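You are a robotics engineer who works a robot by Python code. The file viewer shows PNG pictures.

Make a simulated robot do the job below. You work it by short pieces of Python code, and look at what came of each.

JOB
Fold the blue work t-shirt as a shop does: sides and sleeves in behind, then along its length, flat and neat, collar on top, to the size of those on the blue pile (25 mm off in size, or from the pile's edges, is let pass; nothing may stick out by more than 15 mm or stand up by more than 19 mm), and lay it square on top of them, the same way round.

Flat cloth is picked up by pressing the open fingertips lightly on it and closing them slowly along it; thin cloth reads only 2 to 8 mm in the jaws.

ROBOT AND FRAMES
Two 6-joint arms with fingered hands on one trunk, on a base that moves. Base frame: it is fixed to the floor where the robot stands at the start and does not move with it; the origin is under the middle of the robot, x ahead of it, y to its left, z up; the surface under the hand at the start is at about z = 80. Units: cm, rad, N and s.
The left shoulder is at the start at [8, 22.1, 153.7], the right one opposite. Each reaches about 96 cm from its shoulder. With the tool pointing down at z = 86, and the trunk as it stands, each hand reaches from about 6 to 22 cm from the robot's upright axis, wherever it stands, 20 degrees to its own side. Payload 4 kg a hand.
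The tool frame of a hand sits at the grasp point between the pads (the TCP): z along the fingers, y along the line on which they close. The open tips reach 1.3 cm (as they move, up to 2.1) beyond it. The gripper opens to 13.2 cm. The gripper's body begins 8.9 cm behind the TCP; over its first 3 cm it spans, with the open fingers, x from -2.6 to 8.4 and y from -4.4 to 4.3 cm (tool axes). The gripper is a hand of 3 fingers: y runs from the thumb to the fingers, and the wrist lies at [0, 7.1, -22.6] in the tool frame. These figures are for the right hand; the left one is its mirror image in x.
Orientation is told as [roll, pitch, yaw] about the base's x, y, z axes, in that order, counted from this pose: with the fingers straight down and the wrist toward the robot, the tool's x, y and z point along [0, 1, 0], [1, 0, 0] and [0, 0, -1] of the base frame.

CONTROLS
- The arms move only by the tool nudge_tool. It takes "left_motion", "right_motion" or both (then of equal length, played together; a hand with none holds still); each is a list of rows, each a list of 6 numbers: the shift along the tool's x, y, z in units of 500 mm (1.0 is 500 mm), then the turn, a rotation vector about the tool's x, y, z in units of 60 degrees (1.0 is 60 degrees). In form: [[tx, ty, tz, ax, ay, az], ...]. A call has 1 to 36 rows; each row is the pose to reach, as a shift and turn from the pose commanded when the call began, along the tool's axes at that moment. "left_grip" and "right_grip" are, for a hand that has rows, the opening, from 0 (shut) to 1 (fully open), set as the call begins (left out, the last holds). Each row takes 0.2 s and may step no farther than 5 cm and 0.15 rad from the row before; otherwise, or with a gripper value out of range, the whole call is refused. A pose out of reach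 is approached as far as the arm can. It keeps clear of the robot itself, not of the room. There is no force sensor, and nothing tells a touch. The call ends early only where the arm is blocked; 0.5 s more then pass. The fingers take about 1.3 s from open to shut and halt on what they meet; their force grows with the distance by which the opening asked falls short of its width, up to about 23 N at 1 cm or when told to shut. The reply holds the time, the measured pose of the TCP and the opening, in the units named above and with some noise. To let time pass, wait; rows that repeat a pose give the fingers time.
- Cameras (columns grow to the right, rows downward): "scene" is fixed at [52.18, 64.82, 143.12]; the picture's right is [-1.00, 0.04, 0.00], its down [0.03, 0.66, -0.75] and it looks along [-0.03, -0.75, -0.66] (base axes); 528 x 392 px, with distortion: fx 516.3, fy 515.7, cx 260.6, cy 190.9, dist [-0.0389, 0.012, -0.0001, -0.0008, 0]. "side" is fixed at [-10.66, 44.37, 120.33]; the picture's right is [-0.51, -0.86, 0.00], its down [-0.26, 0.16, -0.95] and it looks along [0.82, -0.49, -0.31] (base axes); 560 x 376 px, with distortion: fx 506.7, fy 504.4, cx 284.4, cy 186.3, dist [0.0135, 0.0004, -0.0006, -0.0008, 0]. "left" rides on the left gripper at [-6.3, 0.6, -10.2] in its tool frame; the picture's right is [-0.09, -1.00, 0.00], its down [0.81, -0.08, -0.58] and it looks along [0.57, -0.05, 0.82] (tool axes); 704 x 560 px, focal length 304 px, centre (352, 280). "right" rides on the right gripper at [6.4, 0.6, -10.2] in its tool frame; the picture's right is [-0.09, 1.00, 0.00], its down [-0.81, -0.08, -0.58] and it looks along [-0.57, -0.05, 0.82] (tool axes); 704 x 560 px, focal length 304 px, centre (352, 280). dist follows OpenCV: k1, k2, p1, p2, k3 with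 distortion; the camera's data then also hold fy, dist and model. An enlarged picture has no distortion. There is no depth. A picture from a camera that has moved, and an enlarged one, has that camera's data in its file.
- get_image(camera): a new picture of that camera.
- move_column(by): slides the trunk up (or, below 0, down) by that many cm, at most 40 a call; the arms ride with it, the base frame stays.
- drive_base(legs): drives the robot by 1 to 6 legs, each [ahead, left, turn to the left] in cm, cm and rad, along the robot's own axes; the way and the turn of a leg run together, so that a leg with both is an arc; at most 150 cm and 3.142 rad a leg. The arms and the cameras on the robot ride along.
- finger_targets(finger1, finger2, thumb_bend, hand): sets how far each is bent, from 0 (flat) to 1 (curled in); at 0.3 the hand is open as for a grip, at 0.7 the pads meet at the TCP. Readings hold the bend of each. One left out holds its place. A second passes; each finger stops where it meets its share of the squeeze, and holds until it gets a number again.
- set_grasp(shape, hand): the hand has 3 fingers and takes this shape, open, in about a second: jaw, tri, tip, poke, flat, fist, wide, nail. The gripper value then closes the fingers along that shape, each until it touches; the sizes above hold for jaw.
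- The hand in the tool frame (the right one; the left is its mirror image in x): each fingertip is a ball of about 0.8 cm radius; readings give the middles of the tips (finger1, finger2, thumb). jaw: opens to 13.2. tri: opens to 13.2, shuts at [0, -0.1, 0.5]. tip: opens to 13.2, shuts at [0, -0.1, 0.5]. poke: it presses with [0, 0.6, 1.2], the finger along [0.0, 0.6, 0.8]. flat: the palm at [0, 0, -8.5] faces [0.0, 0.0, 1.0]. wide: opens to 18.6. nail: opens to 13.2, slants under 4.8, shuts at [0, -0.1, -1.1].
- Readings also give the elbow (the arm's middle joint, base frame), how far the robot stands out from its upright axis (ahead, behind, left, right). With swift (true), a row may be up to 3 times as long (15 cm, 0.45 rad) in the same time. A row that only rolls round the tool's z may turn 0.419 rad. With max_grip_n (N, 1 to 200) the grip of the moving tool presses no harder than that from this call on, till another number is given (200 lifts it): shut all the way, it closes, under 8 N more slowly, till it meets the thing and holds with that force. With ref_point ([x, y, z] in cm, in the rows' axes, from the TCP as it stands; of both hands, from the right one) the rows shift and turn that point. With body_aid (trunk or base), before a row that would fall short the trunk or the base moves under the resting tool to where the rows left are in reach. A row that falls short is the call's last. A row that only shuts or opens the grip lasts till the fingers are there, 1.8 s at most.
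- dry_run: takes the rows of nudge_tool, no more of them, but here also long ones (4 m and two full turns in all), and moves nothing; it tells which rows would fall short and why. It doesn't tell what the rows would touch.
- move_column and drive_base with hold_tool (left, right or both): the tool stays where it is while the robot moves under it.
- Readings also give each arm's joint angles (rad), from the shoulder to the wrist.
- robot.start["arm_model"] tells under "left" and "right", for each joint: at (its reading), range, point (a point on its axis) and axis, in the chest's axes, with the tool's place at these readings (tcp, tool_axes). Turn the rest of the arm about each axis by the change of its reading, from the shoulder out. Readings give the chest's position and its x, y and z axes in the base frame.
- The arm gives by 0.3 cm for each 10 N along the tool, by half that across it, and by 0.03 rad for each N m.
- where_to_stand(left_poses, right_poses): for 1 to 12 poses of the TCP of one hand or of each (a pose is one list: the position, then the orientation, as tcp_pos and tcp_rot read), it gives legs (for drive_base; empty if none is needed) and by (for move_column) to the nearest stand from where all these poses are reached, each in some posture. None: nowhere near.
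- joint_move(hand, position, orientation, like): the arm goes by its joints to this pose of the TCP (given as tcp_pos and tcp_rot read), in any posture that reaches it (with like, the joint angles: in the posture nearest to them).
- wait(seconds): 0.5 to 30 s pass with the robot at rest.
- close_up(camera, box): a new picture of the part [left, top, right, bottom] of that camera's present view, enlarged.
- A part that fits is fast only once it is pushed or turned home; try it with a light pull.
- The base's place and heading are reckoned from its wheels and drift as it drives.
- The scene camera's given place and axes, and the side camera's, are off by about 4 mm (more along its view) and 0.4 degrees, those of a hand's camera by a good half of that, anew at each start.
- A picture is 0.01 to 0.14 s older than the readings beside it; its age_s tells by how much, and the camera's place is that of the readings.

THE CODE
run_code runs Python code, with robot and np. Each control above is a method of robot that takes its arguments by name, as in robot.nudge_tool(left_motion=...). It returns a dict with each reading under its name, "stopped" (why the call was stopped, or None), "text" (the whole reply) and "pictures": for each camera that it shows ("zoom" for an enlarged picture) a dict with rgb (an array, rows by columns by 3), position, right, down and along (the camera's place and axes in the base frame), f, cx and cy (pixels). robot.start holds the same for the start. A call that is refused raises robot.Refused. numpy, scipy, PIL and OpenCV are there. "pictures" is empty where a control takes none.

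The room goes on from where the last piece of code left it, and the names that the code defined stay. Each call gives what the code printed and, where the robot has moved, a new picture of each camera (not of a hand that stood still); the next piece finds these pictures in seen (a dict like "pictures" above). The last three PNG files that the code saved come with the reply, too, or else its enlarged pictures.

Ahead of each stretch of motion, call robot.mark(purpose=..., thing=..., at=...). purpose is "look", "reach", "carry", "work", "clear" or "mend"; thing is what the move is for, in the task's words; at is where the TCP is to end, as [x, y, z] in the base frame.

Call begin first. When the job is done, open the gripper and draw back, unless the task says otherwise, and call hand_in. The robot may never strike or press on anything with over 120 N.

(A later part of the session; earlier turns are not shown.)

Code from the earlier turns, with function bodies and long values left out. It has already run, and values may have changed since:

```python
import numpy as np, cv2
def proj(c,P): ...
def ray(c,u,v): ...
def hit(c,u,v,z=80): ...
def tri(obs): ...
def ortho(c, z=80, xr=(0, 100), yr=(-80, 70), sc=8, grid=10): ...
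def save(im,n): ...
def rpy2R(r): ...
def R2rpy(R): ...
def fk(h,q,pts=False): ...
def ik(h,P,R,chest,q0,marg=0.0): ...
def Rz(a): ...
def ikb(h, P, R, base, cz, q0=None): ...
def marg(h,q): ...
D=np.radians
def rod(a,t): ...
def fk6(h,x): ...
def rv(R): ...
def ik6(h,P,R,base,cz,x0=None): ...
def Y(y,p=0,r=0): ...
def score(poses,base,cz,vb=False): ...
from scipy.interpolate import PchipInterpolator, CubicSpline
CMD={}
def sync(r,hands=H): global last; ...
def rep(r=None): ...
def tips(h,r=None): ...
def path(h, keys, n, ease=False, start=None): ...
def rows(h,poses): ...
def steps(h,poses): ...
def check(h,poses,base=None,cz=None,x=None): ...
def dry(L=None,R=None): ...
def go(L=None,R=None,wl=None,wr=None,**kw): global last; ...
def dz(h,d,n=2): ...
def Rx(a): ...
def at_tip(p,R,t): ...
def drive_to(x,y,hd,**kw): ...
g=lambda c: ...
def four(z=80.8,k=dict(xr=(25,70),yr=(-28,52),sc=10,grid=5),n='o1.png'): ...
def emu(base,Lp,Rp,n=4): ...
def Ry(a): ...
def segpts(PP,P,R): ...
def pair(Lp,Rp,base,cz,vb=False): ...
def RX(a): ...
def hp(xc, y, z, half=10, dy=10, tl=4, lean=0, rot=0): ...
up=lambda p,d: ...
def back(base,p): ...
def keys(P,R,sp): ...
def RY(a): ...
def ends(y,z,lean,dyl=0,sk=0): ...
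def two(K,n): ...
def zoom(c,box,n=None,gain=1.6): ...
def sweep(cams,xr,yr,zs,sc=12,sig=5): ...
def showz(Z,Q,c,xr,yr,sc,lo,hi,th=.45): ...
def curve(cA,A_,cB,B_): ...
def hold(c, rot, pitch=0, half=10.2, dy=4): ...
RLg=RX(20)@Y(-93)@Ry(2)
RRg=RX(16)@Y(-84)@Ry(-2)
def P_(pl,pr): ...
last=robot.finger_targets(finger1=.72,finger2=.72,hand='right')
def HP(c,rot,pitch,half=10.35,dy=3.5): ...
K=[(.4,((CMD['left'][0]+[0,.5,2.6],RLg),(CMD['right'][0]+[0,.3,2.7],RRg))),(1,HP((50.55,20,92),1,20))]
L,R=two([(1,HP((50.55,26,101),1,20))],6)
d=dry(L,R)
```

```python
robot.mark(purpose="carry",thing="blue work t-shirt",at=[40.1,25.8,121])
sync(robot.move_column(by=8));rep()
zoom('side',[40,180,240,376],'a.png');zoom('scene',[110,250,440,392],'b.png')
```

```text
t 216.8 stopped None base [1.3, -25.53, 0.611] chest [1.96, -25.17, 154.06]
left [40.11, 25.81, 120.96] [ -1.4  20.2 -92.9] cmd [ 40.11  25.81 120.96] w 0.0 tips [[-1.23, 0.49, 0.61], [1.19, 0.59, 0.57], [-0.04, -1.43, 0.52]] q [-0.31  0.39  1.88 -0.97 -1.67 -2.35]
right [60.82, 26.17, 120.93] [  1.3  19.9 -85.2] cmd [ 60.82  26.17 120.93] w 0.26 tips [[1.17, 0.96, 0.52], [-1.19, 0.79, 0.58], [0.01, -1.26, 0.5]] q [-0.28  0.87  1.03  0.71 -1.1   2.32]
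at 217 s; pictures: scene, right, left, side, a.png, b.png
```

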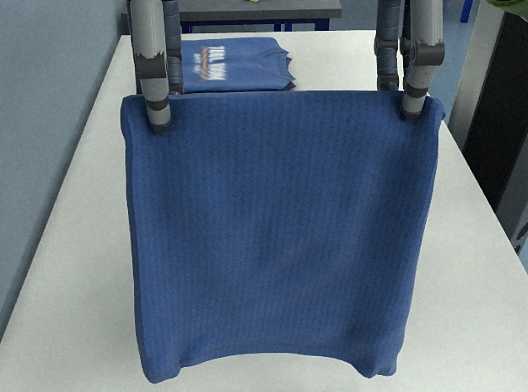

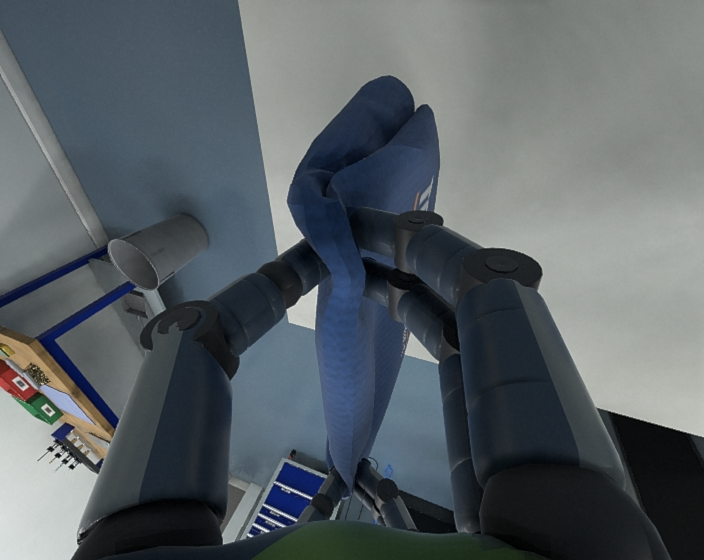

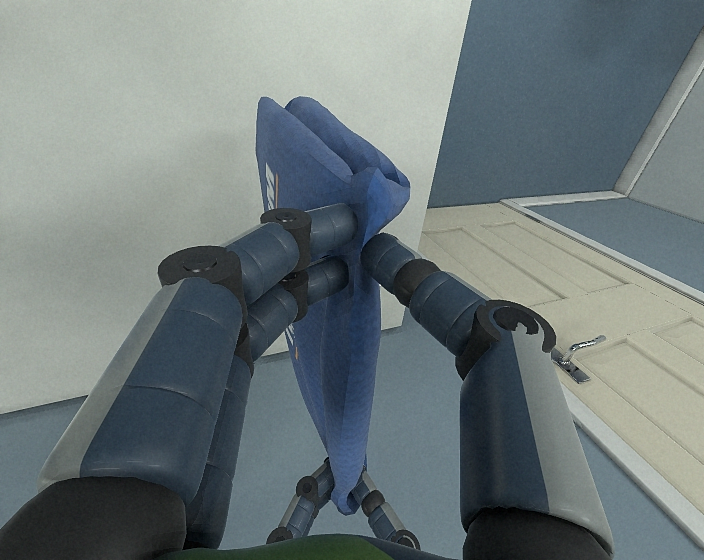

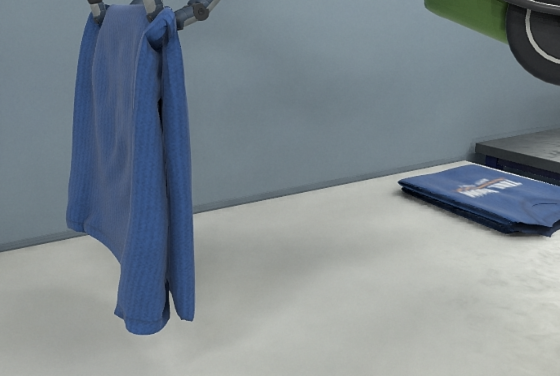

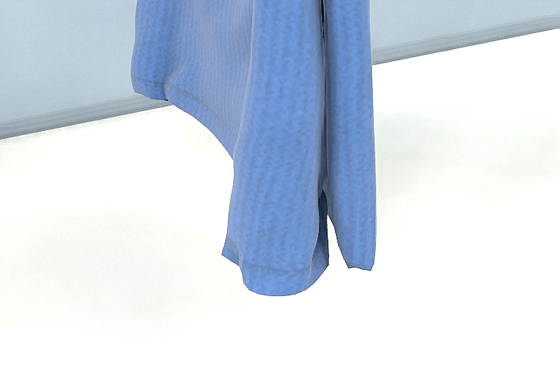

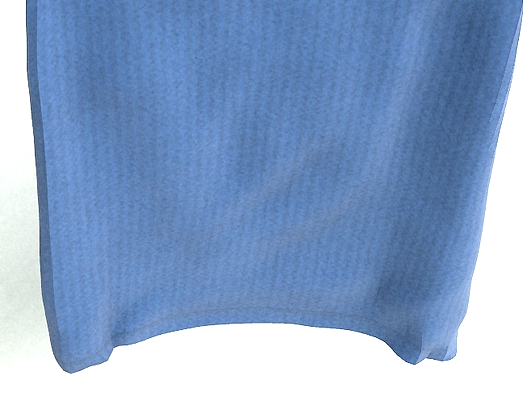

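```python
sc_,sd_,cl,cr=g('scene'),g('side'),g('left'),g('right')
print('far hem',tri([(sc_,156,382),(sd_,73,230)]))
print('near hem bulge',tri([(sc_,366,377),(sd_,128,330)]))
print('near hem side',tri([(sc_,392,375),(sd_,155,333)]))
print('near shoulder',tri([(cl,263,97),(sd_,190,320)]))
print('near hem L',tri([(cl,302,97),(sd_,155,333)]))
def onx(c,u,v,x):
    d=ray(c,u,v);return c['position']+d*(x-c['position'][0])/d[0]
def ony(c,u,v,y):
    d=ray(c,u,v);return c['position']+d*(y-c['position'][1])/d[1]
for x in (40,41.5,43): print('tip?',onx(sd_,115,313,x))
print('mid hem',[ony(sc_,270,353,y).round(1) for y in (26,27,28,29)],[onx(sd_,105,243,x).round(1) for x in (49,51)])
print('far hem R',tri([(cr,387,76),(sc_,148,380)]),'far shoulder',[hit(cr,426,104,z).round(1) for z in (88,89,90)])
for n,c in (('sd',sd_),('sc',sc_)):
    print(n,[proj(c,p).round(0).tolist() for p in np.vstack([tips('left')[2],tips('right')[2]])])
zoom('side',[60,200,210,350],'a.png');zoom('left',[230,70,430,230],'b.png');zoom('right',[270,60,470,220],'c.png')
```

```text
far hem (array([62.27, 36.15, 91.9 ]), [0.33259265460229104, 0.3325926546023014])
near hem bulge (array([38.89, 34.68, 88.36]), [0.197845447090233, 0.19784544709022472])
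near hem side (array([35.82, 33.49, 88.52]), [1.2212229609290204, 1.2212229609290288])
near shoulder (array([37.22, 27.34, 88.23]), [0.7035180331803148, 0.7035180331803192])
near hem L (array([37.02, 31.71, 88.14]), [0.42125645639660375, 0.4212564563965968])
tip? [40.   35.45 90.29]
tip? [41.5  35.18 89.4 ]
tip? [43.   34.92 88.51]
mid hem [array([49.4, 26. , 79.6]), array([49.4, 27. , 81.3]), array([49.5, 28. , 82.9]), array([49.6, 29. , 84.5])] [array([49. , 34.1, 94.8]), array([51. , 33.7, 93.9])]
far hem R (array([65.08, 33.68, 86.82]), [0.933596071641973, 0.9335960716419512]) far shoulder [array([63.2, 28.7, 88. ]), array([63.3, 28.5, 89. ]), array([63.4, 28.4, 90. ])]
sd [[167.0, 16.0], [114.0, 18.0]]
sc [[387.0, 94.0], [139.0, 101.0]]
at 218 s; pictures: a.png, b.png, c.png
```

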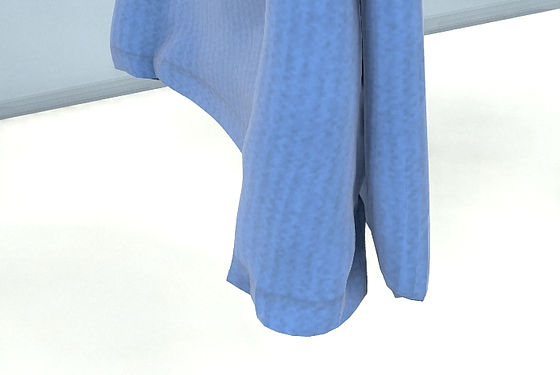

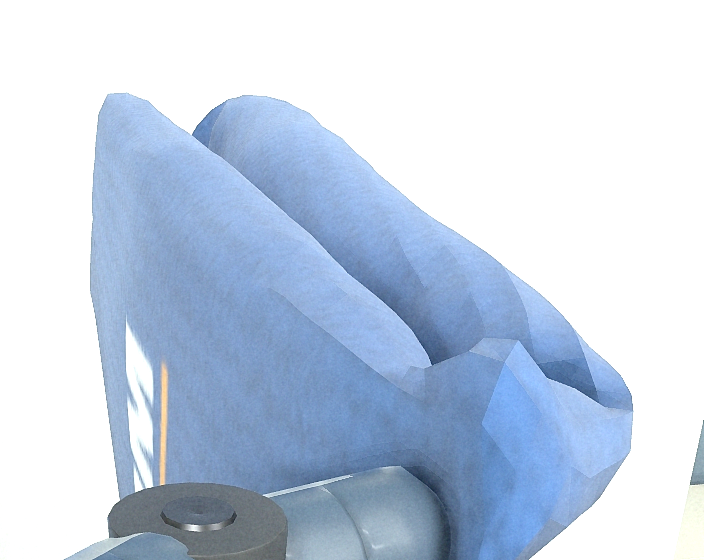

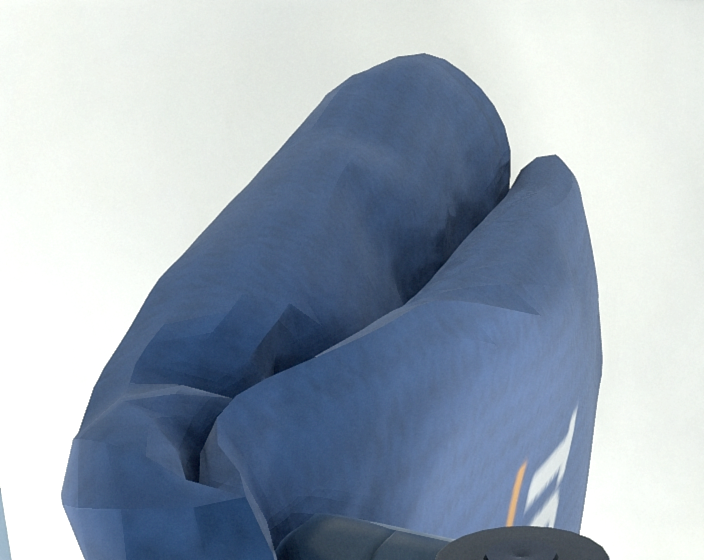

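```python
import time,itertools
t0=time.time()
yc=-55.3
pts=[(38.5,121),(38.5,116.2),(47,115),(56,111.5),(61,108),(67,102),(71.5,96),(74.5,90),(75.7,86.5)]
for b in [(2,-28,-15),(4,-30,-15),(0,-26,-20),(4,-30,-25)]:
    print(b)
    for cz in (154,146,140,134,128):
        row=[]
        for (x,z) in pts:
            best=[]
            for p in (20,0,-15):
                m,gp=pair(*HP((x,yc,z),-90,p),b,cz)
                best.append('%5.2f'%max(m,-9)+('' if gp>11.5 else '*'))
            row.append('/'.join(s.strip() for s in best))
        print('  ',cz,' | '.join(row))
print(time.time()-t0)
```

```text
(2, -28, -15)
   154 0.02/0.01/-5.33 | 0.10/0.12/-0.52 | 0.31/0.19/0.12 | 0.29/0.18/0.15 | 0.31/0.19/0.15 | 0.39/0.23/0.18 | 0.59/0.17/-9.00 | -9.00/-9.00/-9.00 | -9.00/-9.00/-9.00
   146 -2.99/-6.33/-9.00 | -0.99/-2.26/-8.77 | 0.19/0.08/-2.84 | 0.20/0.13/0.12 | 0.22/0.15/0.13 | 0.28/0.18/0.15 | 0.37/0.22/-0.86 | 0.51/-9.00/-9.00 | 0.11/-9.00/-9.00
   140 -3.45/-9.00/-9.00 | -3.28/-7.97/-9.00 | 0.11/-1.77/-8.15 | 0.14/0.10/0.01 | 0.17/0.12/0.11 | 0.22/0.15/0.13 | 0.28/0.18/0.16 | 0.39/0.25/-9.00 | 0.51/-1.28/-9.00
   134 -7.56/-9.00/-9.00 | -3.02/-9.00/-9.00 | 0.02/-6.64/-9.00 | 0.08/0.04/-3.89 | 0.12/0.09/0.06 | 0.17/0.12/0.11 | 0.22/0.15/0.13 | 0.29/0.19/-4.64 | 0.35/0.24/-9.00
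   128 -9.00/-9.00/-9.00 | -9.00/-9.00/-9.00 | -2.14/-9.00/-9.00 | 0.03/-2.20/-7.83 | 0.07/0.06/-1.64 | 0.12/0.09/0.09 | 0.17/0.12/0.12 | 0.23/0.16/-5.70 | 0.27/0.18/-3.94
(4, -30, -15)
   154 -2.42/-0.86/-6.94 | 0.04/0.09/-1.74 | 0.24/0.16/0.08 | 0.26/0.15/0.12 | 0.27/0.16/0.12 | 0.34/0.19/0.14 | 0.49/0.25/-9.00 | 0.15/-9.00/-9.00 | -9.00/-9.00/-9.00
   146 -6.63/-8.08/-9.00 | -4.61/-3.75/-9.00 | 0.12/0.04/-4.63 | 0.17/0.10/0.09 | 0.19/0.12/0.10 | 0.24/0.14/0.11 | 0.31/0.18/0.15 | 0.46/0.26/-9.00 | 0.42/-5.45/-9.00
   140 -6.12/-9.00/-9.00 | -6.89/-9.00/-9.00 | 0.07/-3.52/-9.00 | 0.11/0.07/-1.57 | 0.14/0.09/0.08 | 0.18/0.11/0.10 | 0.23/0.14/0.12 | 0.32/0.19/-3.88 | 0.40/0.24/-9.00
   134 -9.00/-9.00/-9.00 | -5.61/-9.00/-9.00 | -0.32/-8.97/-9.00 | 0.05/-0.30/-6.30 | 0.09/0.06/-0.13 | 0.13/0.09/0.08 | 0.18/0.11/0.10 | 0.24/0.15/0.13 | 0.29/0.17/-9.00
   128 -9.00/-9.00/-9.00 | -9.00/-9.00/-9.00 | -4.32/-9.00/-9.00 | 0.00/-4.44/-9.00 | 0.04/0.03/-4.24 | 0.09/0.07/0.07 | 0.13/0.09/0.08 | 0.18/0.12/0.11 | 0.22/0.14/-0.01
(0, -26, -20)
   154 0.14/0.02/-4.89 | 0.22/0.13/-0.19 | 0.32/0.21/0.13 | 0.32/0.21/0.17 | 0.35/0.22/0.18 | 0.46/0.28/-9.00 | 0.22/-9.00/-9.00 | -9.00/-9.00/-9.00 | -9.00/-9.00/-9.00
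   146 0.06/-5.78/-9.00 | 0.10/-1.88/-8.10 | 0.21/0.09/-2.35 | 0.22/0.16/0.15 | 0.25/0.18/0.15 | 0.32/0.22/0.19 | 0.46/0.05/-9.00 | -8.39/-9.00/-9.00 | -9.00/-9.00/-9.00
   140 0.02/-9.00/-9.00 | 0.05/-6.71/-9.00 | 0.13/-1.30/-7.53 | 0.17/0.13/0.03 | 0.20/0.15/0.14 | 0.26/0.18/0.16 | 0.34/0.24/-9.00 | 0.43/-9.00/-9.00 | -5.72/-9.00/-9.00
   134 -4.50/-9.00/-9.00 | -0.19/-9.00/-9.00 | 0.06/-5.64/-9.00 | 0.11/0.06/-3.24 | 0.15/0.12/0.07 | 0.20/0.15/0.14 | 0.27/0.20/-3.86 | 0.37/-9.00/-9.00 | 0.43/-9.00/-9.00
   128 -9.00/-9.00/-9.00 | -5.89/-9.00/-9.00 | -0.45/-9.00/-9.00 | 0.06/-1.59/-7.08 | 0.10/0.09/-0.94 | 0.16/0.13/0.13 | 0.21/0.16/-2.64 | 0.29/0.22/-9.00 | 0.35/-1.59/-9.00
(4, -30, -25)
   154 0.04/-2.78/-9.00 | 0.12/0.05/-3.39 | 0.25/0.14/0.03 | 0.24/0.14/0.11 | 0.26/0.15/0.12 | 0.34/0.19/0.16 | 0.51/-4.73/-9.00 | -9.00/-9.00/-9.00 | -9.00/-9.00/-9.00
   146 -2.11/-9.00/-9.00 | 0.00/-5.91/-9.00 | 0.15/-0.39/-7.17 | 0.16/0.10/0.03 | 0.18/0.11/0.09 | 0.23/0.14/0.12 | 0.33/0.19/-3.60 | 0.37/-9.00/-9.00 | -9.00/-9.00/-9.00
   140 -2.73/-9.00/-9.00 | -2.41/-9.00/-9.00 | 0.08/-6.06/-9.00 | 0.11/0.05/-4.45 | 0.13/0.09/0.04 | 0.18/0.11/0.10 | 0.24/0.15/-9.00 | 0.36/-0.87/-9.00 | 0.40/-9.00/-9.00
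   134 -7.19/-9.00/-9.00 | -2.71/-9.00/-9.00 | 0.01/-9.00/-9.00 | 0.06/-3.09/-9.00 | 0.09/0.06/-3.32 | 0.13/0.09/0.08 | 0.18/0.12/0.11 | 0.26/0.17/-9.00 | 0.32/-4.57/-9.00
   128 -9.00/-9.00/-9.00 | -9.00/-9.00/-9.00 | -2.08/-9.00/-9.00 | 0.02/-7.75/-9.00 | 0.05/-1.86/-7.98 | 0.10/0.07/0.02 | 0.14/0.10/0.09 | 0.19/0.13/-4.18 | 0.23/0.16/-9.00
2.9375650882720947
at 218 s; pictures: none, as the robot has not moved
```

```python
res=[]
for bx,by,hd in itertools.product((0,2,4),(-24,-27,-30),(-8,-13,-18,-23)):
    b=(bx,by,hd)
    top=max(pair(*HP((38.5,yc,120),-90,p),b,154)[0] for p in (10,15,20))
    top2=max(pair(*HP((38.5,yc,120),-90,p),b,158)[0] for p in (10,15,20))
    e=[max((pair(*HP((75.7,yc,86.3),-90,p),b,cz)[0],cz) for cz in (128,132,136)) for p in (0,-8)]
    gp=pair(*HP((75.7,yc,86.3),-90,0),b,132)[1]
    res.append((b,top,top2,e,gp))
for b,top,top2,e,gp in res:
    if top2>0.03 and e[0][0]>0.05: print(b,'top %.2f %.2f end0 %.2f@%d end-8 %.2f@%d gap %.1f'%(top,top2,*e[0],*e[1],gp))
```

```text
(0, -24, -13) top 0.18 0.23 end0 0.21@128 end-8 -5.59@128 gap 20.3
(0, -27, -8) top 0.09 0.14 end0 0.14@128 end-8 -3.44@128 gap 20.7
(0, -27, -13) top 0.13 0.19 end0 0.22@128 end-8 -7.78@136 gap 20.7
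(0, -30, -8) top 0.04 0.10 end0 0.18@132 end-8 -5.47@136 gap 20.7
(0, -30, -13) top 0.09 0.15 end0 0.19@132 end-8 -8.62@128 gap 20.7
(0, -30, -18) top 0.14 0.19 end0 0.16@128 end-8 -7.78@128 gap 20.7
(2, -24, -8) top 0.09 0.15 end0 0.12@128 end-8 -3.45@128 gap 20.2
(2, -24, -13) top 0.13 0.19 end0 0.27@132 end-8 -0.02@128 gap 20.7
(2, -24, -18) top 0.15 0.22 end0 0.27@128 end-8 -4.77@128 gap 20.7
(2, -27, -8) top 0.04 0.10 end0 0.22@132 end-8 -5.98@128 gap 20.7
(2, -27, -13) top 0.08 0.14 end0 0.26@136 end-8 0.19@128 gap 20.7
(2, -27, -18) top 0.13 0.18 end0 0.21@128 end-8 -3.29@132 gap 20.7
(2, -30, -8) top -0.22 0.06 end0 0.20@136 end-8 0.13@128 gap 20.7
(2, -30, -13) top 0.04 0.10 end0 0.21@136 end-8 0.14@128 gap 20.7
(2, -30, -18) top 0.09 0.14 end0 0.19@132 end-8 -9.93@128 gap 20.7
(2, -30, -23) top 0.11 0.19 end0 0.15@128 end-8 -28.36@128 gap 20.7
(4, -24, -8) top 0.05 0.12 end0 0.24@128 end-8 -7.04@128 gap 20.6
(4, -24, -13) top 0.09 0.15 end0 0.28@136 end-8 0.23@128 gap 20.7
(4, -24, -18) top 0.11 0.18 end0 0.29@132 end-8 0.06@128 gap 20.7
(4, -24, -23) top 0.13 0.20 end0 0.26@128 end-8 -4.28@128 gap 20.7
(4, -27, -8) top 0.00 0.06 end0 0.24@136 end-8 0.18@128 gap 20.7
(4, -27, -13) top 0.04 0.10 end0 0.25@136 end-8 0.20@132 gap 20.7
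(4, -27, -18) top 0.08 0.14 end0 0.25@136 end-8 0.19@128 gap 20.7
(4, -27, -23) top 0.10 0.16 end0 0.21@128 end-8 -4.74@136 gap 20.7
(4, -30, -13) top -0.40 0.06 end0 0.19@136 end-8 0.18@136 gap 20.7
(4, -30, -18) top 0.04 0.10 end0 0.20@136 end-8 0.13@128 gap 20.7
(4, -30, -23) top 0.07 0.15 end0 0.19@132 end-8 -3.58@136 gap 20.7
at 218 s; pictures: none, as the robot has not moved
```

```python
bn=np.array([1.93,-25.2]);hn=35.0
bf=np.array([3.5,-24.5]);hf=-15.0
def to_now(c):  # pose centre at the final stand -> same arm pose at the present stand
    return np.r_[bn+(Rz(D(hn-hf))@np.r_[np.array(c[:2])-bf,0])[:2],c[2]]
ce=to_now((39,-55.3,120.6));print(ce)
K=[(.5,HP((53.5,3.5,121),-20,22)),(1,HP(ce,-40,20))]
n=18
L=path('left',[(t,*p[0]) for t,p in K],n,ease=True);R=path('right',[(t,*p[1]) for t,p in K],n,ease=True)
b=[1.93,-25.2,D(35)]
o=check('left',L,b);o2=check('right',R,b);print(o[:,1].round(2),o2[:,1].round(2))
print([round(np.linalg.norm(l[0]-r[0]),2) for l,r in zip(L,R)])
print([round(pair(l,r,(1.93,-25.2,35),154)[1],1) for l,r in zip(L[::3],R[::3])])
print(dry(L,R)['text'])
```

```text
[ 48.34 -17.8  120.6 ]
left steps (np.float64(2.64), np.float64(0.051)) err 0.00 margin 0.23 elbow z 119 wrist x 40
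right steps (np.float64(3.62), np.float64(0.051)) err 0.00 margin 0.07 elbow z 116 wrist x 62
[0.34 0.33 0.33 0.33 0.33 0.32 0.32 0.32 0.31 0.3  0.29 0.29 0.28 0.27 0.26 0.25 0.24 0.23] [0.65 0.61 0.58 0.54 0.51 0.47 0.44 0.42 0.4  0.39 0.37 0.36 0.31 0.24 0.18 0.14 0.1  0.07]
[np.float64(20.69), np.float64(20.65), np.float64(20.58), np.float64(20.49), np.float64(20.4), np.float64(20.34), np.float64(20.34), np.float64(20.45), np.float64(20.7), np.float64(20.94), np.float64(21.03), np.float64(21.02), np.float64(20.95), np.float64(20.87), np.float64(20.79), np.float64(20.74), np.float64(20.71), np.float64(20.7)]
[np.float64(17.1), np.float64(17.7), np.float64(18.2), np.float64(19.0), np.float64(19.1), np.float64(18.8)]
every row is in reach
left fingertips at the last pose, as now bent (base frame): [[39.5, -10.6, 120.1], [41.2, -12.3, 120.0], [41.6, -10.1, 120.8]]
right fingertips at the last pose, as now bent (base frame): [[56.9, -25.8, 119.9], [55.1, -24.2, 119.8], [57.1, -23.4, 120.7]]
at 218 s; pictures: scene, side
```

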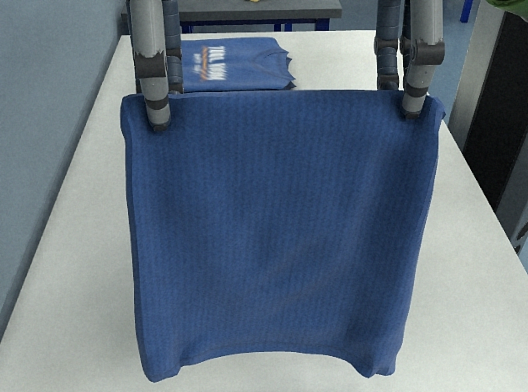

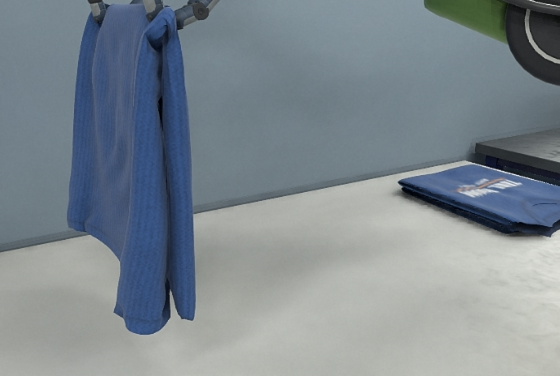

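```python
SB=[130,20,320,115];DB=[385,150,560,255]
ref_sd=zoom('side',DB)
ST=[np.array([50.5,26,120.95]),1.,20.]
def hp_path(keys,n,ease=True,st=None,**kw):
    st=st or ST
    T=[0]+[k[0] for k in keys];V=np.array([np.r_[st[0],st[1],st[2]]]+[np.r_[k[1],k[2],k[3]] for k in keys])
    f=PchipInterpolator(T,V);t=np.arange(1,n+1)/n
    if ease:t=.35*t+.65*(1-np.cos(np.pi*t))/2
    P=[HP(v[:3],v[3],v[4],**kw) for v in f(t)]
    return [p[0] for p in P],[p[1] for p in P]
ce=to_now((40,-55.3,120.4))
L,R=hp_path([(.5,(53.5,3.5,120.8),-20,22),(1,ce,-40,19)],18)
o=check('left',L,b);o2=check('right',R,b)
d=dry(L,R);assert d['text'].startswith('every'),d['text']
robot.mark(purpose="carry",thing="blue work t-shirt",at=[40,-45,120.4])
go(L,R)
dth=D(hf-hn);dd=Rz(-(D(hn)+dth/2))@np.r_[bf-bn,0]*(dth/2)/np.sin(dth/2)
r=robot.drive_base(legs=[[float(dd[0]),float(dd[1]),float(dth)]]);sync(r);rep()
```

```text
left steps (np.float64(2.76), np.float64(0.054)) err 0.01 margin 0.24 elbow z 119 wrist x 40
right steps (np.float64(3.82), np.float64(0.054)) err 0.00 margin 0.09 elbow z 116 wrist x 62
t 226.1 stopped None base [3.12, -24.61, -0.237] chest [3.35, -24.98, 154.06]
left [40.62, -44.53, 120.6] [ -1.   18.7 177.7] cmd [ 40.62 -44.53 120.6 ] w 0.0 tips [[-1.23, 0.49, 0.61], [1.19, 0.59, 0.57], [0.06, -1.3, 0.39]] q [-1.07  0.26  2.08 -0.99 -1.76 -2.38]
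right [41.0, -65.22, 120.41] [   1.2   19.  -174.8] cmd [ 41.   -65.22 120.41] w 0.29 tips [[1.17, 0.96, 0.52], [-1.19, 0.79, 0.58], [0.01, -1.28, 0.43]] q [ 0.46 -0.05  2.46  0.64 -1.55  2.64]
at 226 s; pictures: scene, right, left, side, 407_zoom.png
```

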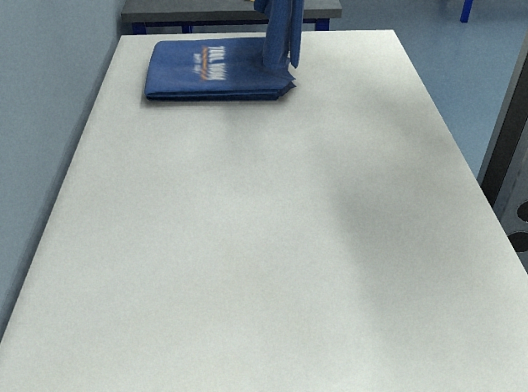

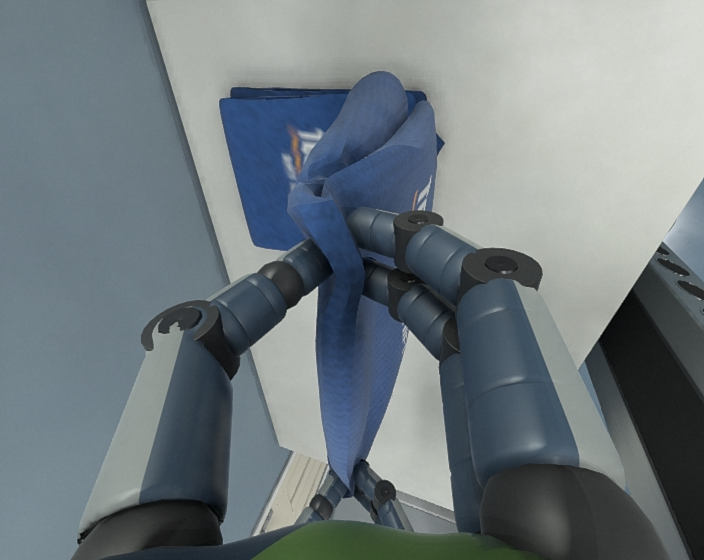

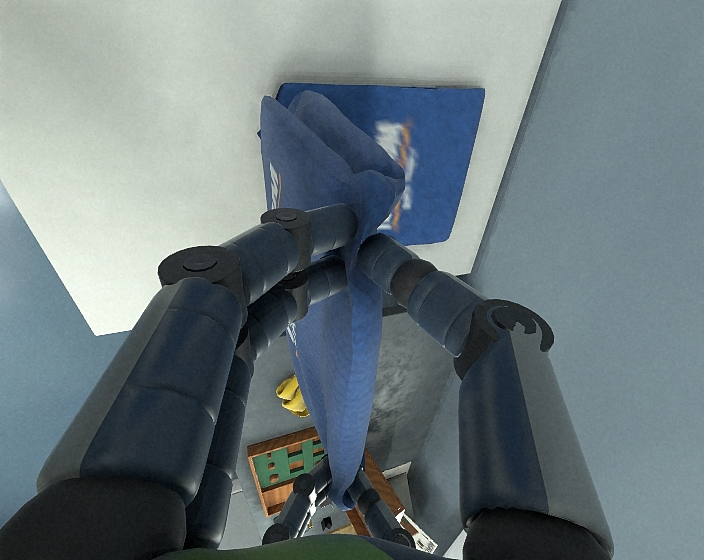

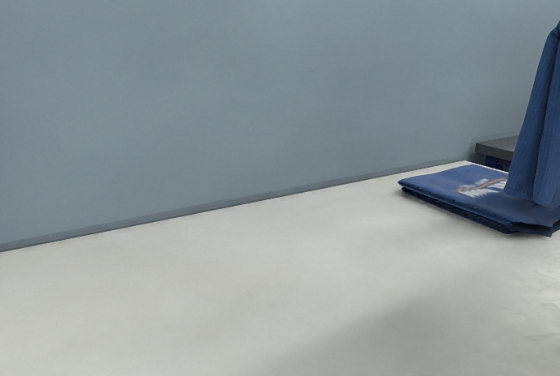

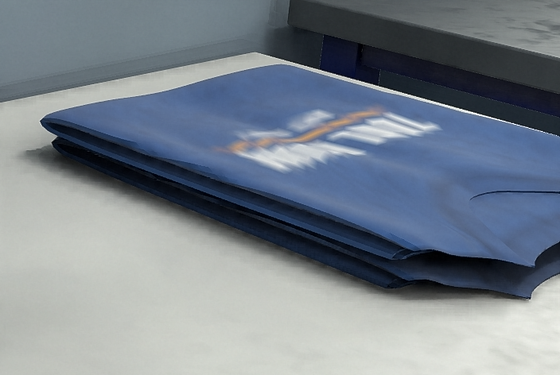

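```python
cl,cr=g('left'),g('right')
k=dict(xr=(32,84),yr=(-76,-34),sc=15,grid=2)
zl=zoom('left',[230,50,510,273],gain=1.3);zr=zoom('right',[190,50,470,273],gain=1.3)
save(np.hstack([ortho(zl,z=83.3,**k),ortho(zr,z=83.3,**k)]),'o1.png')
zs=zoom('scene',[230,10,330,110],'a.png');zd=zoom('side',[460,150,560,250],'b.png')
print(cl['position'],cr['position'])
```

```text
[ 37.   -38.22 130.13] [ 37.6  -71.58 129.9 ]
at 228 s; pictures: o1.png, a.png, b.png
```

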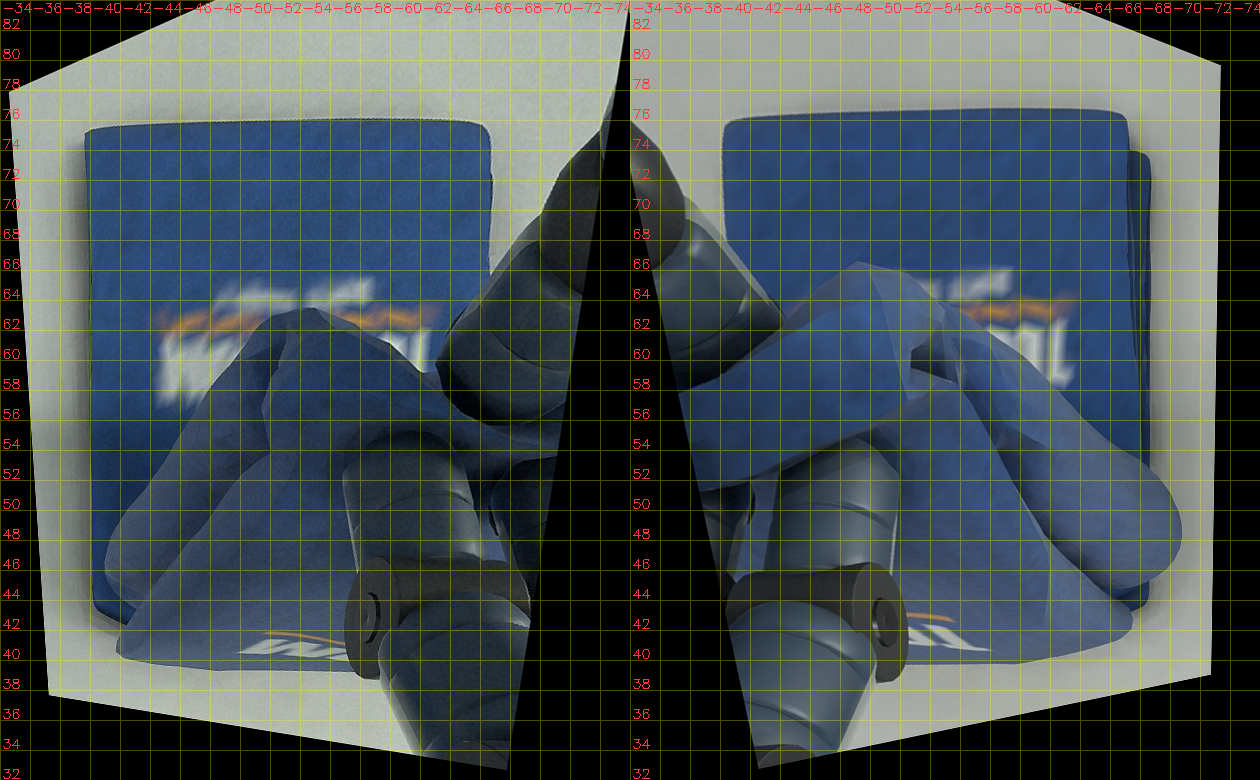

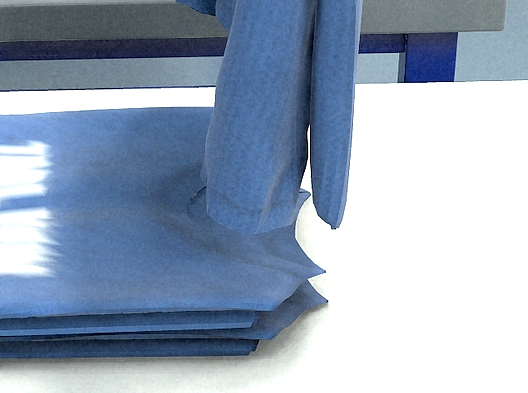

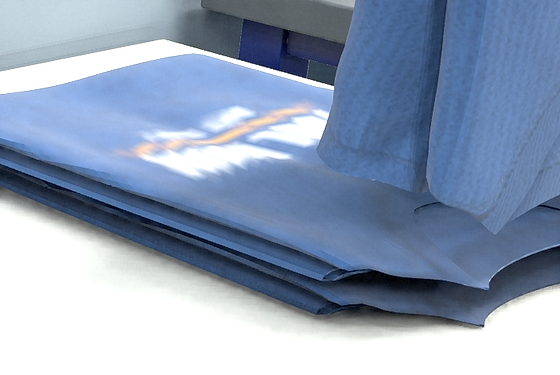

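```python
print('pile shoulder',tri([(zs,258,307),(zd,337,268)]),'pile tip',tri([(zs,326,272),(zd,489,288)]))
print('near shoulder',tri([(zs,335,229),(zd,495,233)]))
print('hem +x',tri([(zs,207,213),(zd,319,152)]),'hem side',tri([(zs,250,234),(zd,375,180)]))
print([ony(zs,207,213,y).round(1) for y in (-42,-43,-44)],[ony(zs,250,234,y).round(1) for y in (-40,-41)],ony(zs,335,229,-41).round(1),hit(zs,258,307,83.3).round(1),hit(zs,326,272,83.2).round(1))
zoom('scene',[235,0,315,60],'a.png');zoom('right',[300,50,460,178],'b.png');zoom('left',[240,70,400,198],'c.png')
```

```text
pile shoulder (array([ 44.08, -38.34,  84.28]), [0.10538820021192179, 0.1053882002119291]) pile tip (array([ 39.53, -44.11,  83.45]), [0.24825842305759374, 0.24825842305762869])
near shoulder (array([ 39.22, -43.27,  86.7 ]), [0.21604484696689596, 0.21604484696689785])
hem +x (array([ 47.02, -39.86,  89.44]), [0.03953805075887353, 0.039538050758859786]) hem side (array([ 44.41, -40.64,  88.16]), [0.48062976170428495, 0.480629761704251])
[array([ 46.9, -42. ,  88.3]), array([ 46.9, -43. ,  87.8]), array([ 46.8, -44. ,  87.3])] [array([ 44.5, -40. ,  88. ]), array([ 44.5, -41. ,  87.4])] [ 39.5 -41.   87.7] [ 44.  -39.8  83.3] [ 39.6 -44.   83.2]
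at 228 s; pictures: a.png, b.png, c.png
```

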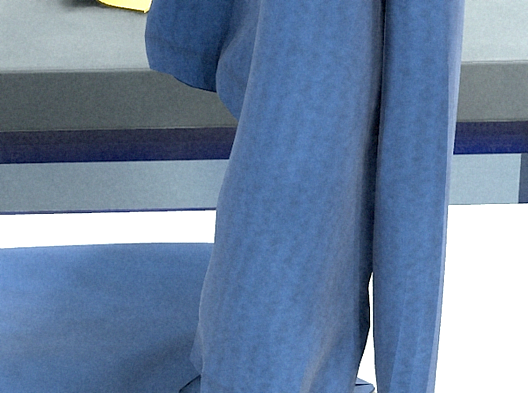

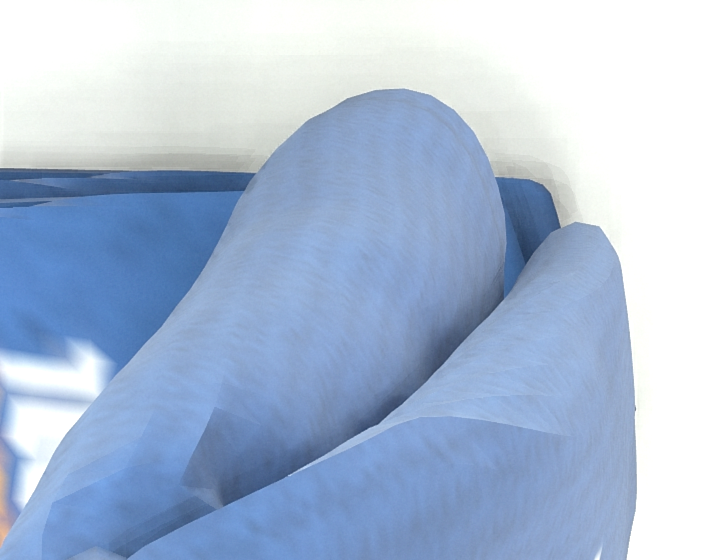

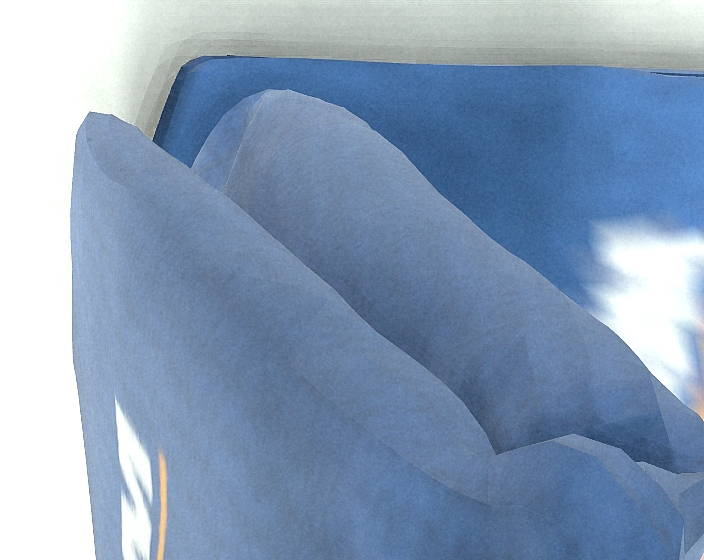

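```python
def HP2(v,half=10.35,dy=3.5):
    x,y,z,rot,pitch,tilt=v
    (pl,Rl),(pr,Rr)=hold((x,y,z),rot,pitch,np.sqrt(half**2-(tilt/2)**2),dy)
    return (pl+[0,0,tilt/2],Rl),(pr-[0,0,tilt/2],Rr)
def hp2(st,keys,n,ease=True,**kw):
    T=[0]+[k[0] for k in keys];V=np.array([st]+[k[1] for k in keys],float)
    f=PchipInterpolator(T,V);t=np.arange(1,n+1)/n
    if ease:t=.35*t+.65*(1-np.cos(np.pi*t))/2
    P=[HP2(v,**kw) for v in f(t)]
    return [p[0] for p in P],[p[1] for p in P]
def B(): return list(last['chest position'][:2])+[last['robot x, y, heading'][2]]
S0=(40.8,-54.87,120.5,-88.9,18.9,.2)
keys=[(.35,(37.9,-53.6,117.2,-90,18,1)),(.55,(37.8,-53.6,114.6,-91,18,1.6)),(.75,(42,-54,113.6,-100,18,2.4)),(1,(51,-54.2,111.8,-98,18,1.4))]
L,R=hp2(S0,keys,18)
o=check('left',L,B());o2=check('right',R,B());print(o[:,1].round(2),o2[:,1].round(2));print(dry(L,R)['text'])
```

```text
left steps (np.float64(2.65), np.float64(0.072)) err 0.01 margin 0.23 elbow z 117 wrist x 39
right steps (np.float64(1.95), np.float64(0.072)) err 0.01 margin 0.06 elbow z 116 wrist x 36
[0.24 0.24 0.24 0.23 0.23 0.24 0.25 0.27 0.29 0.31 0.4  0.48 0.51 0.54 0.56 0.55 0.55 0.56] [0.09 0.08 0.07 0.07 0.06 0.06 0.07 0.09 0.11 0.12 0.13 0.16 0.2  0.24 0.24 0.23 0.22 0.22]
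every row is in reach
left fingertips at the last pose, as now bent (base frame): [[52.4, -42.7, 111.8], [51.8, -45.0, 111.7], [53.8, -44.2, 112.5]]
right fingertips at the last pose, as now bent (base frame): [[48.8, -65.5, 110.4], [49.2, -63.2, 110.3], [50.8, -64.5, 111.1]]
at 228 s; pictures: scene, side
```

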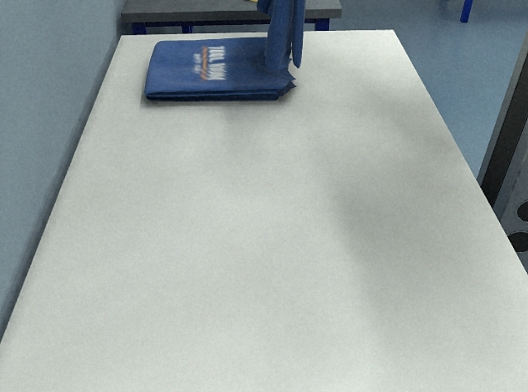

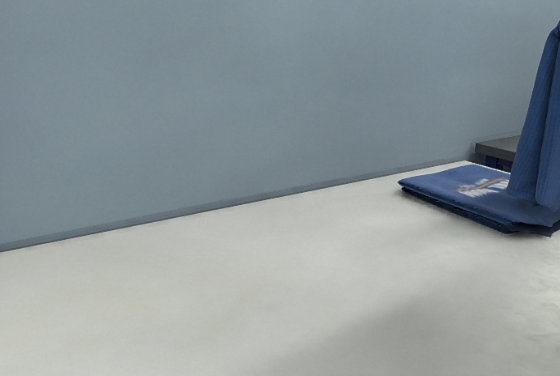

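```python
last=robot.wait(seconds=3)
k=dict(xr=(32,60),yr=(-76,-34),sc=15,grid=2)
ims=[]
for i in range(2):
    zl=zoom('left',[230,50,510,273],gain=1.3);zr=zoom('right',[190,50,470,273],gain=1.3)
    ims.append(np.hstack([ortho(zl,z=88,**k),ortho(zr,z=89,**k)]))
    if i==0: last=robot.wait(seconds=.5)
save(np.vstack(ims),'o1.png')
zs=zoom('scene',[230,10,330,110],'a.png');zd=zoom('side',[460,150,560,250],'b.png')
```

```text
at 232 s; pictures: scene, side, o1.png, a.png, b.png
```

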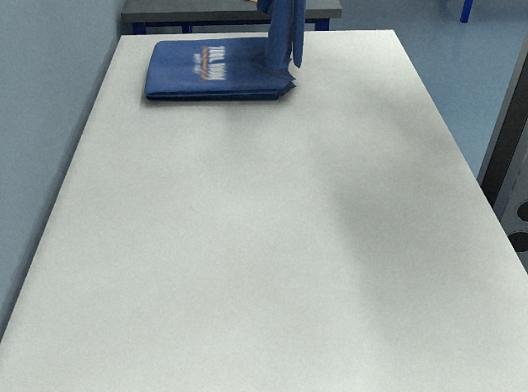

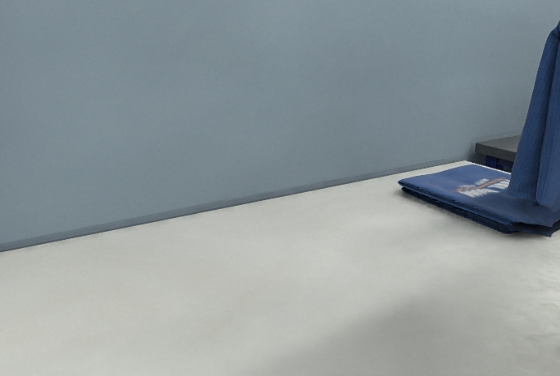

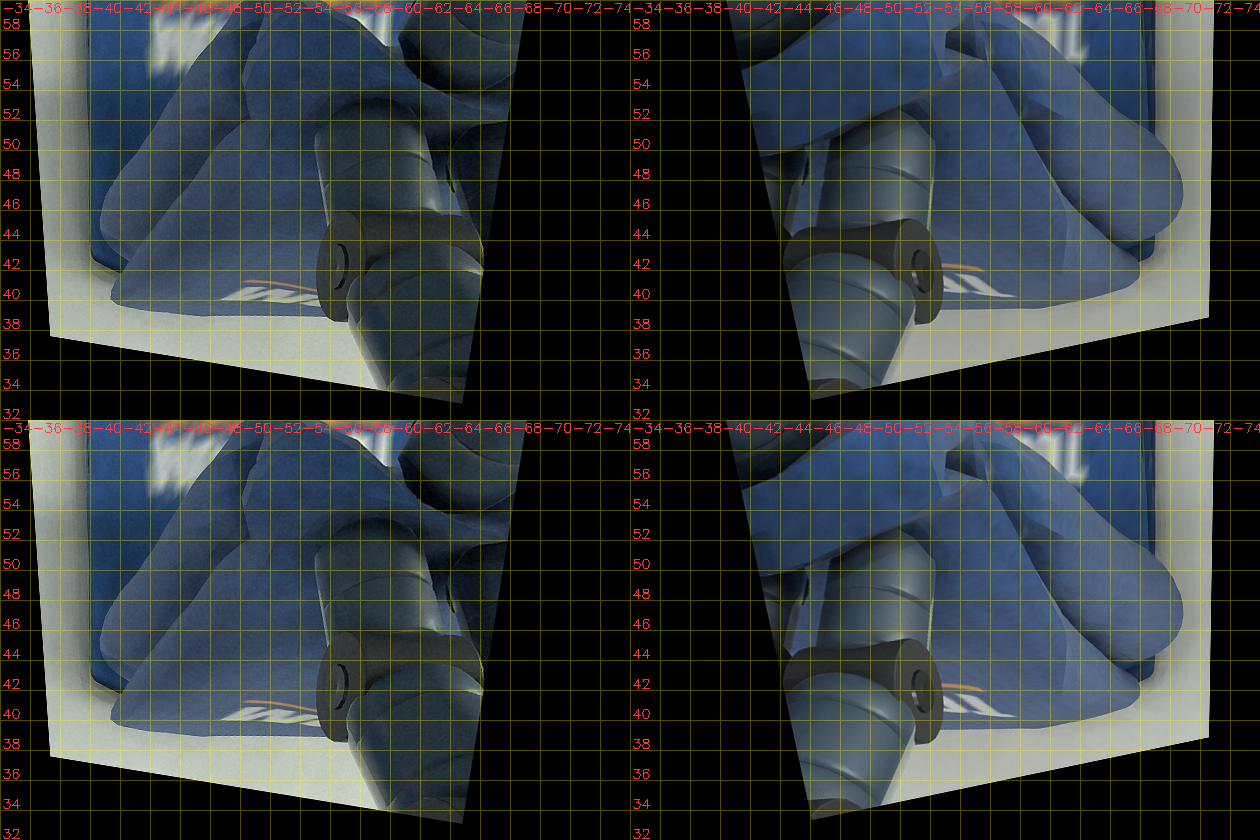

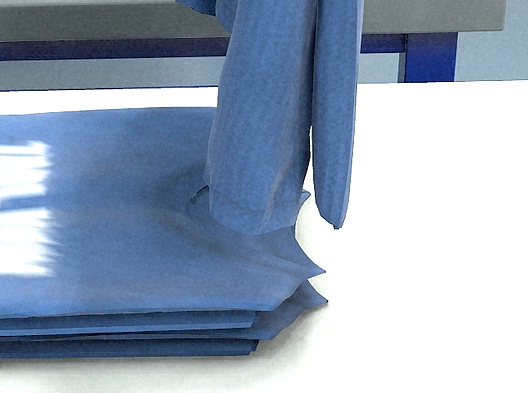

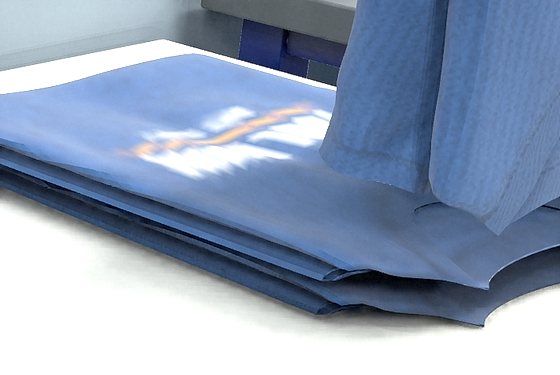

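```python
robot.mark(purpose="carry",thing="blue work t-shirt",at=[52.4,-44,112.5])
L,R=hp2(S0,keys,18)
go(L,R);rep();S0=keys[-1][1]
def view(z=84.5,xr=(32,82)):
    global zl,zr,zs,zd
    k=dict(xr=xr,yr=(-76,-34),sc=14,grid=2)
    zl,zr=g('left'),g('right')
    save(np.hstack([ortho(zl,z=z,**k),ortho(zr,z=z,**k)]),'o1.png')
    zs=zoom('scene',[200,0,330,110],'a.png');zd=zoom('side',[440,130,560,250],'b.png')
view()
```

```text
t 235.6 stopped None base [3.12, -24.61, -0.237] chest [3.43, -24.94, 154.06]
left [52.48, -43.92, 112.46] [ -1.1  17.9 168.5] cmd [ 52.44 -43.97 112.5 ] w 0.0 tips [[-1.23, 0.49, 0.61], [1.19, 0.59, 0.57], [0.06, -1.3, 0.39]] q [-0.78  0.2   1.89 -0.7  -1.33 -2.44]
right [49.56, -64.32, 111.06] [  1.1  17.8 175.8] cmd [ 49.56 -64.43 111.1 ] w 0.29 tips [[1.17, 0.96, 0.52], [-1.19, 0.79, 0.58], [0.01, -1.28, 0.43]] q [ 0.22 -0.05  2.15  0.34 -1.15  2.78]
at 236 s; pictures: scene, right, left, side, o1.png, a.png, b.png
```

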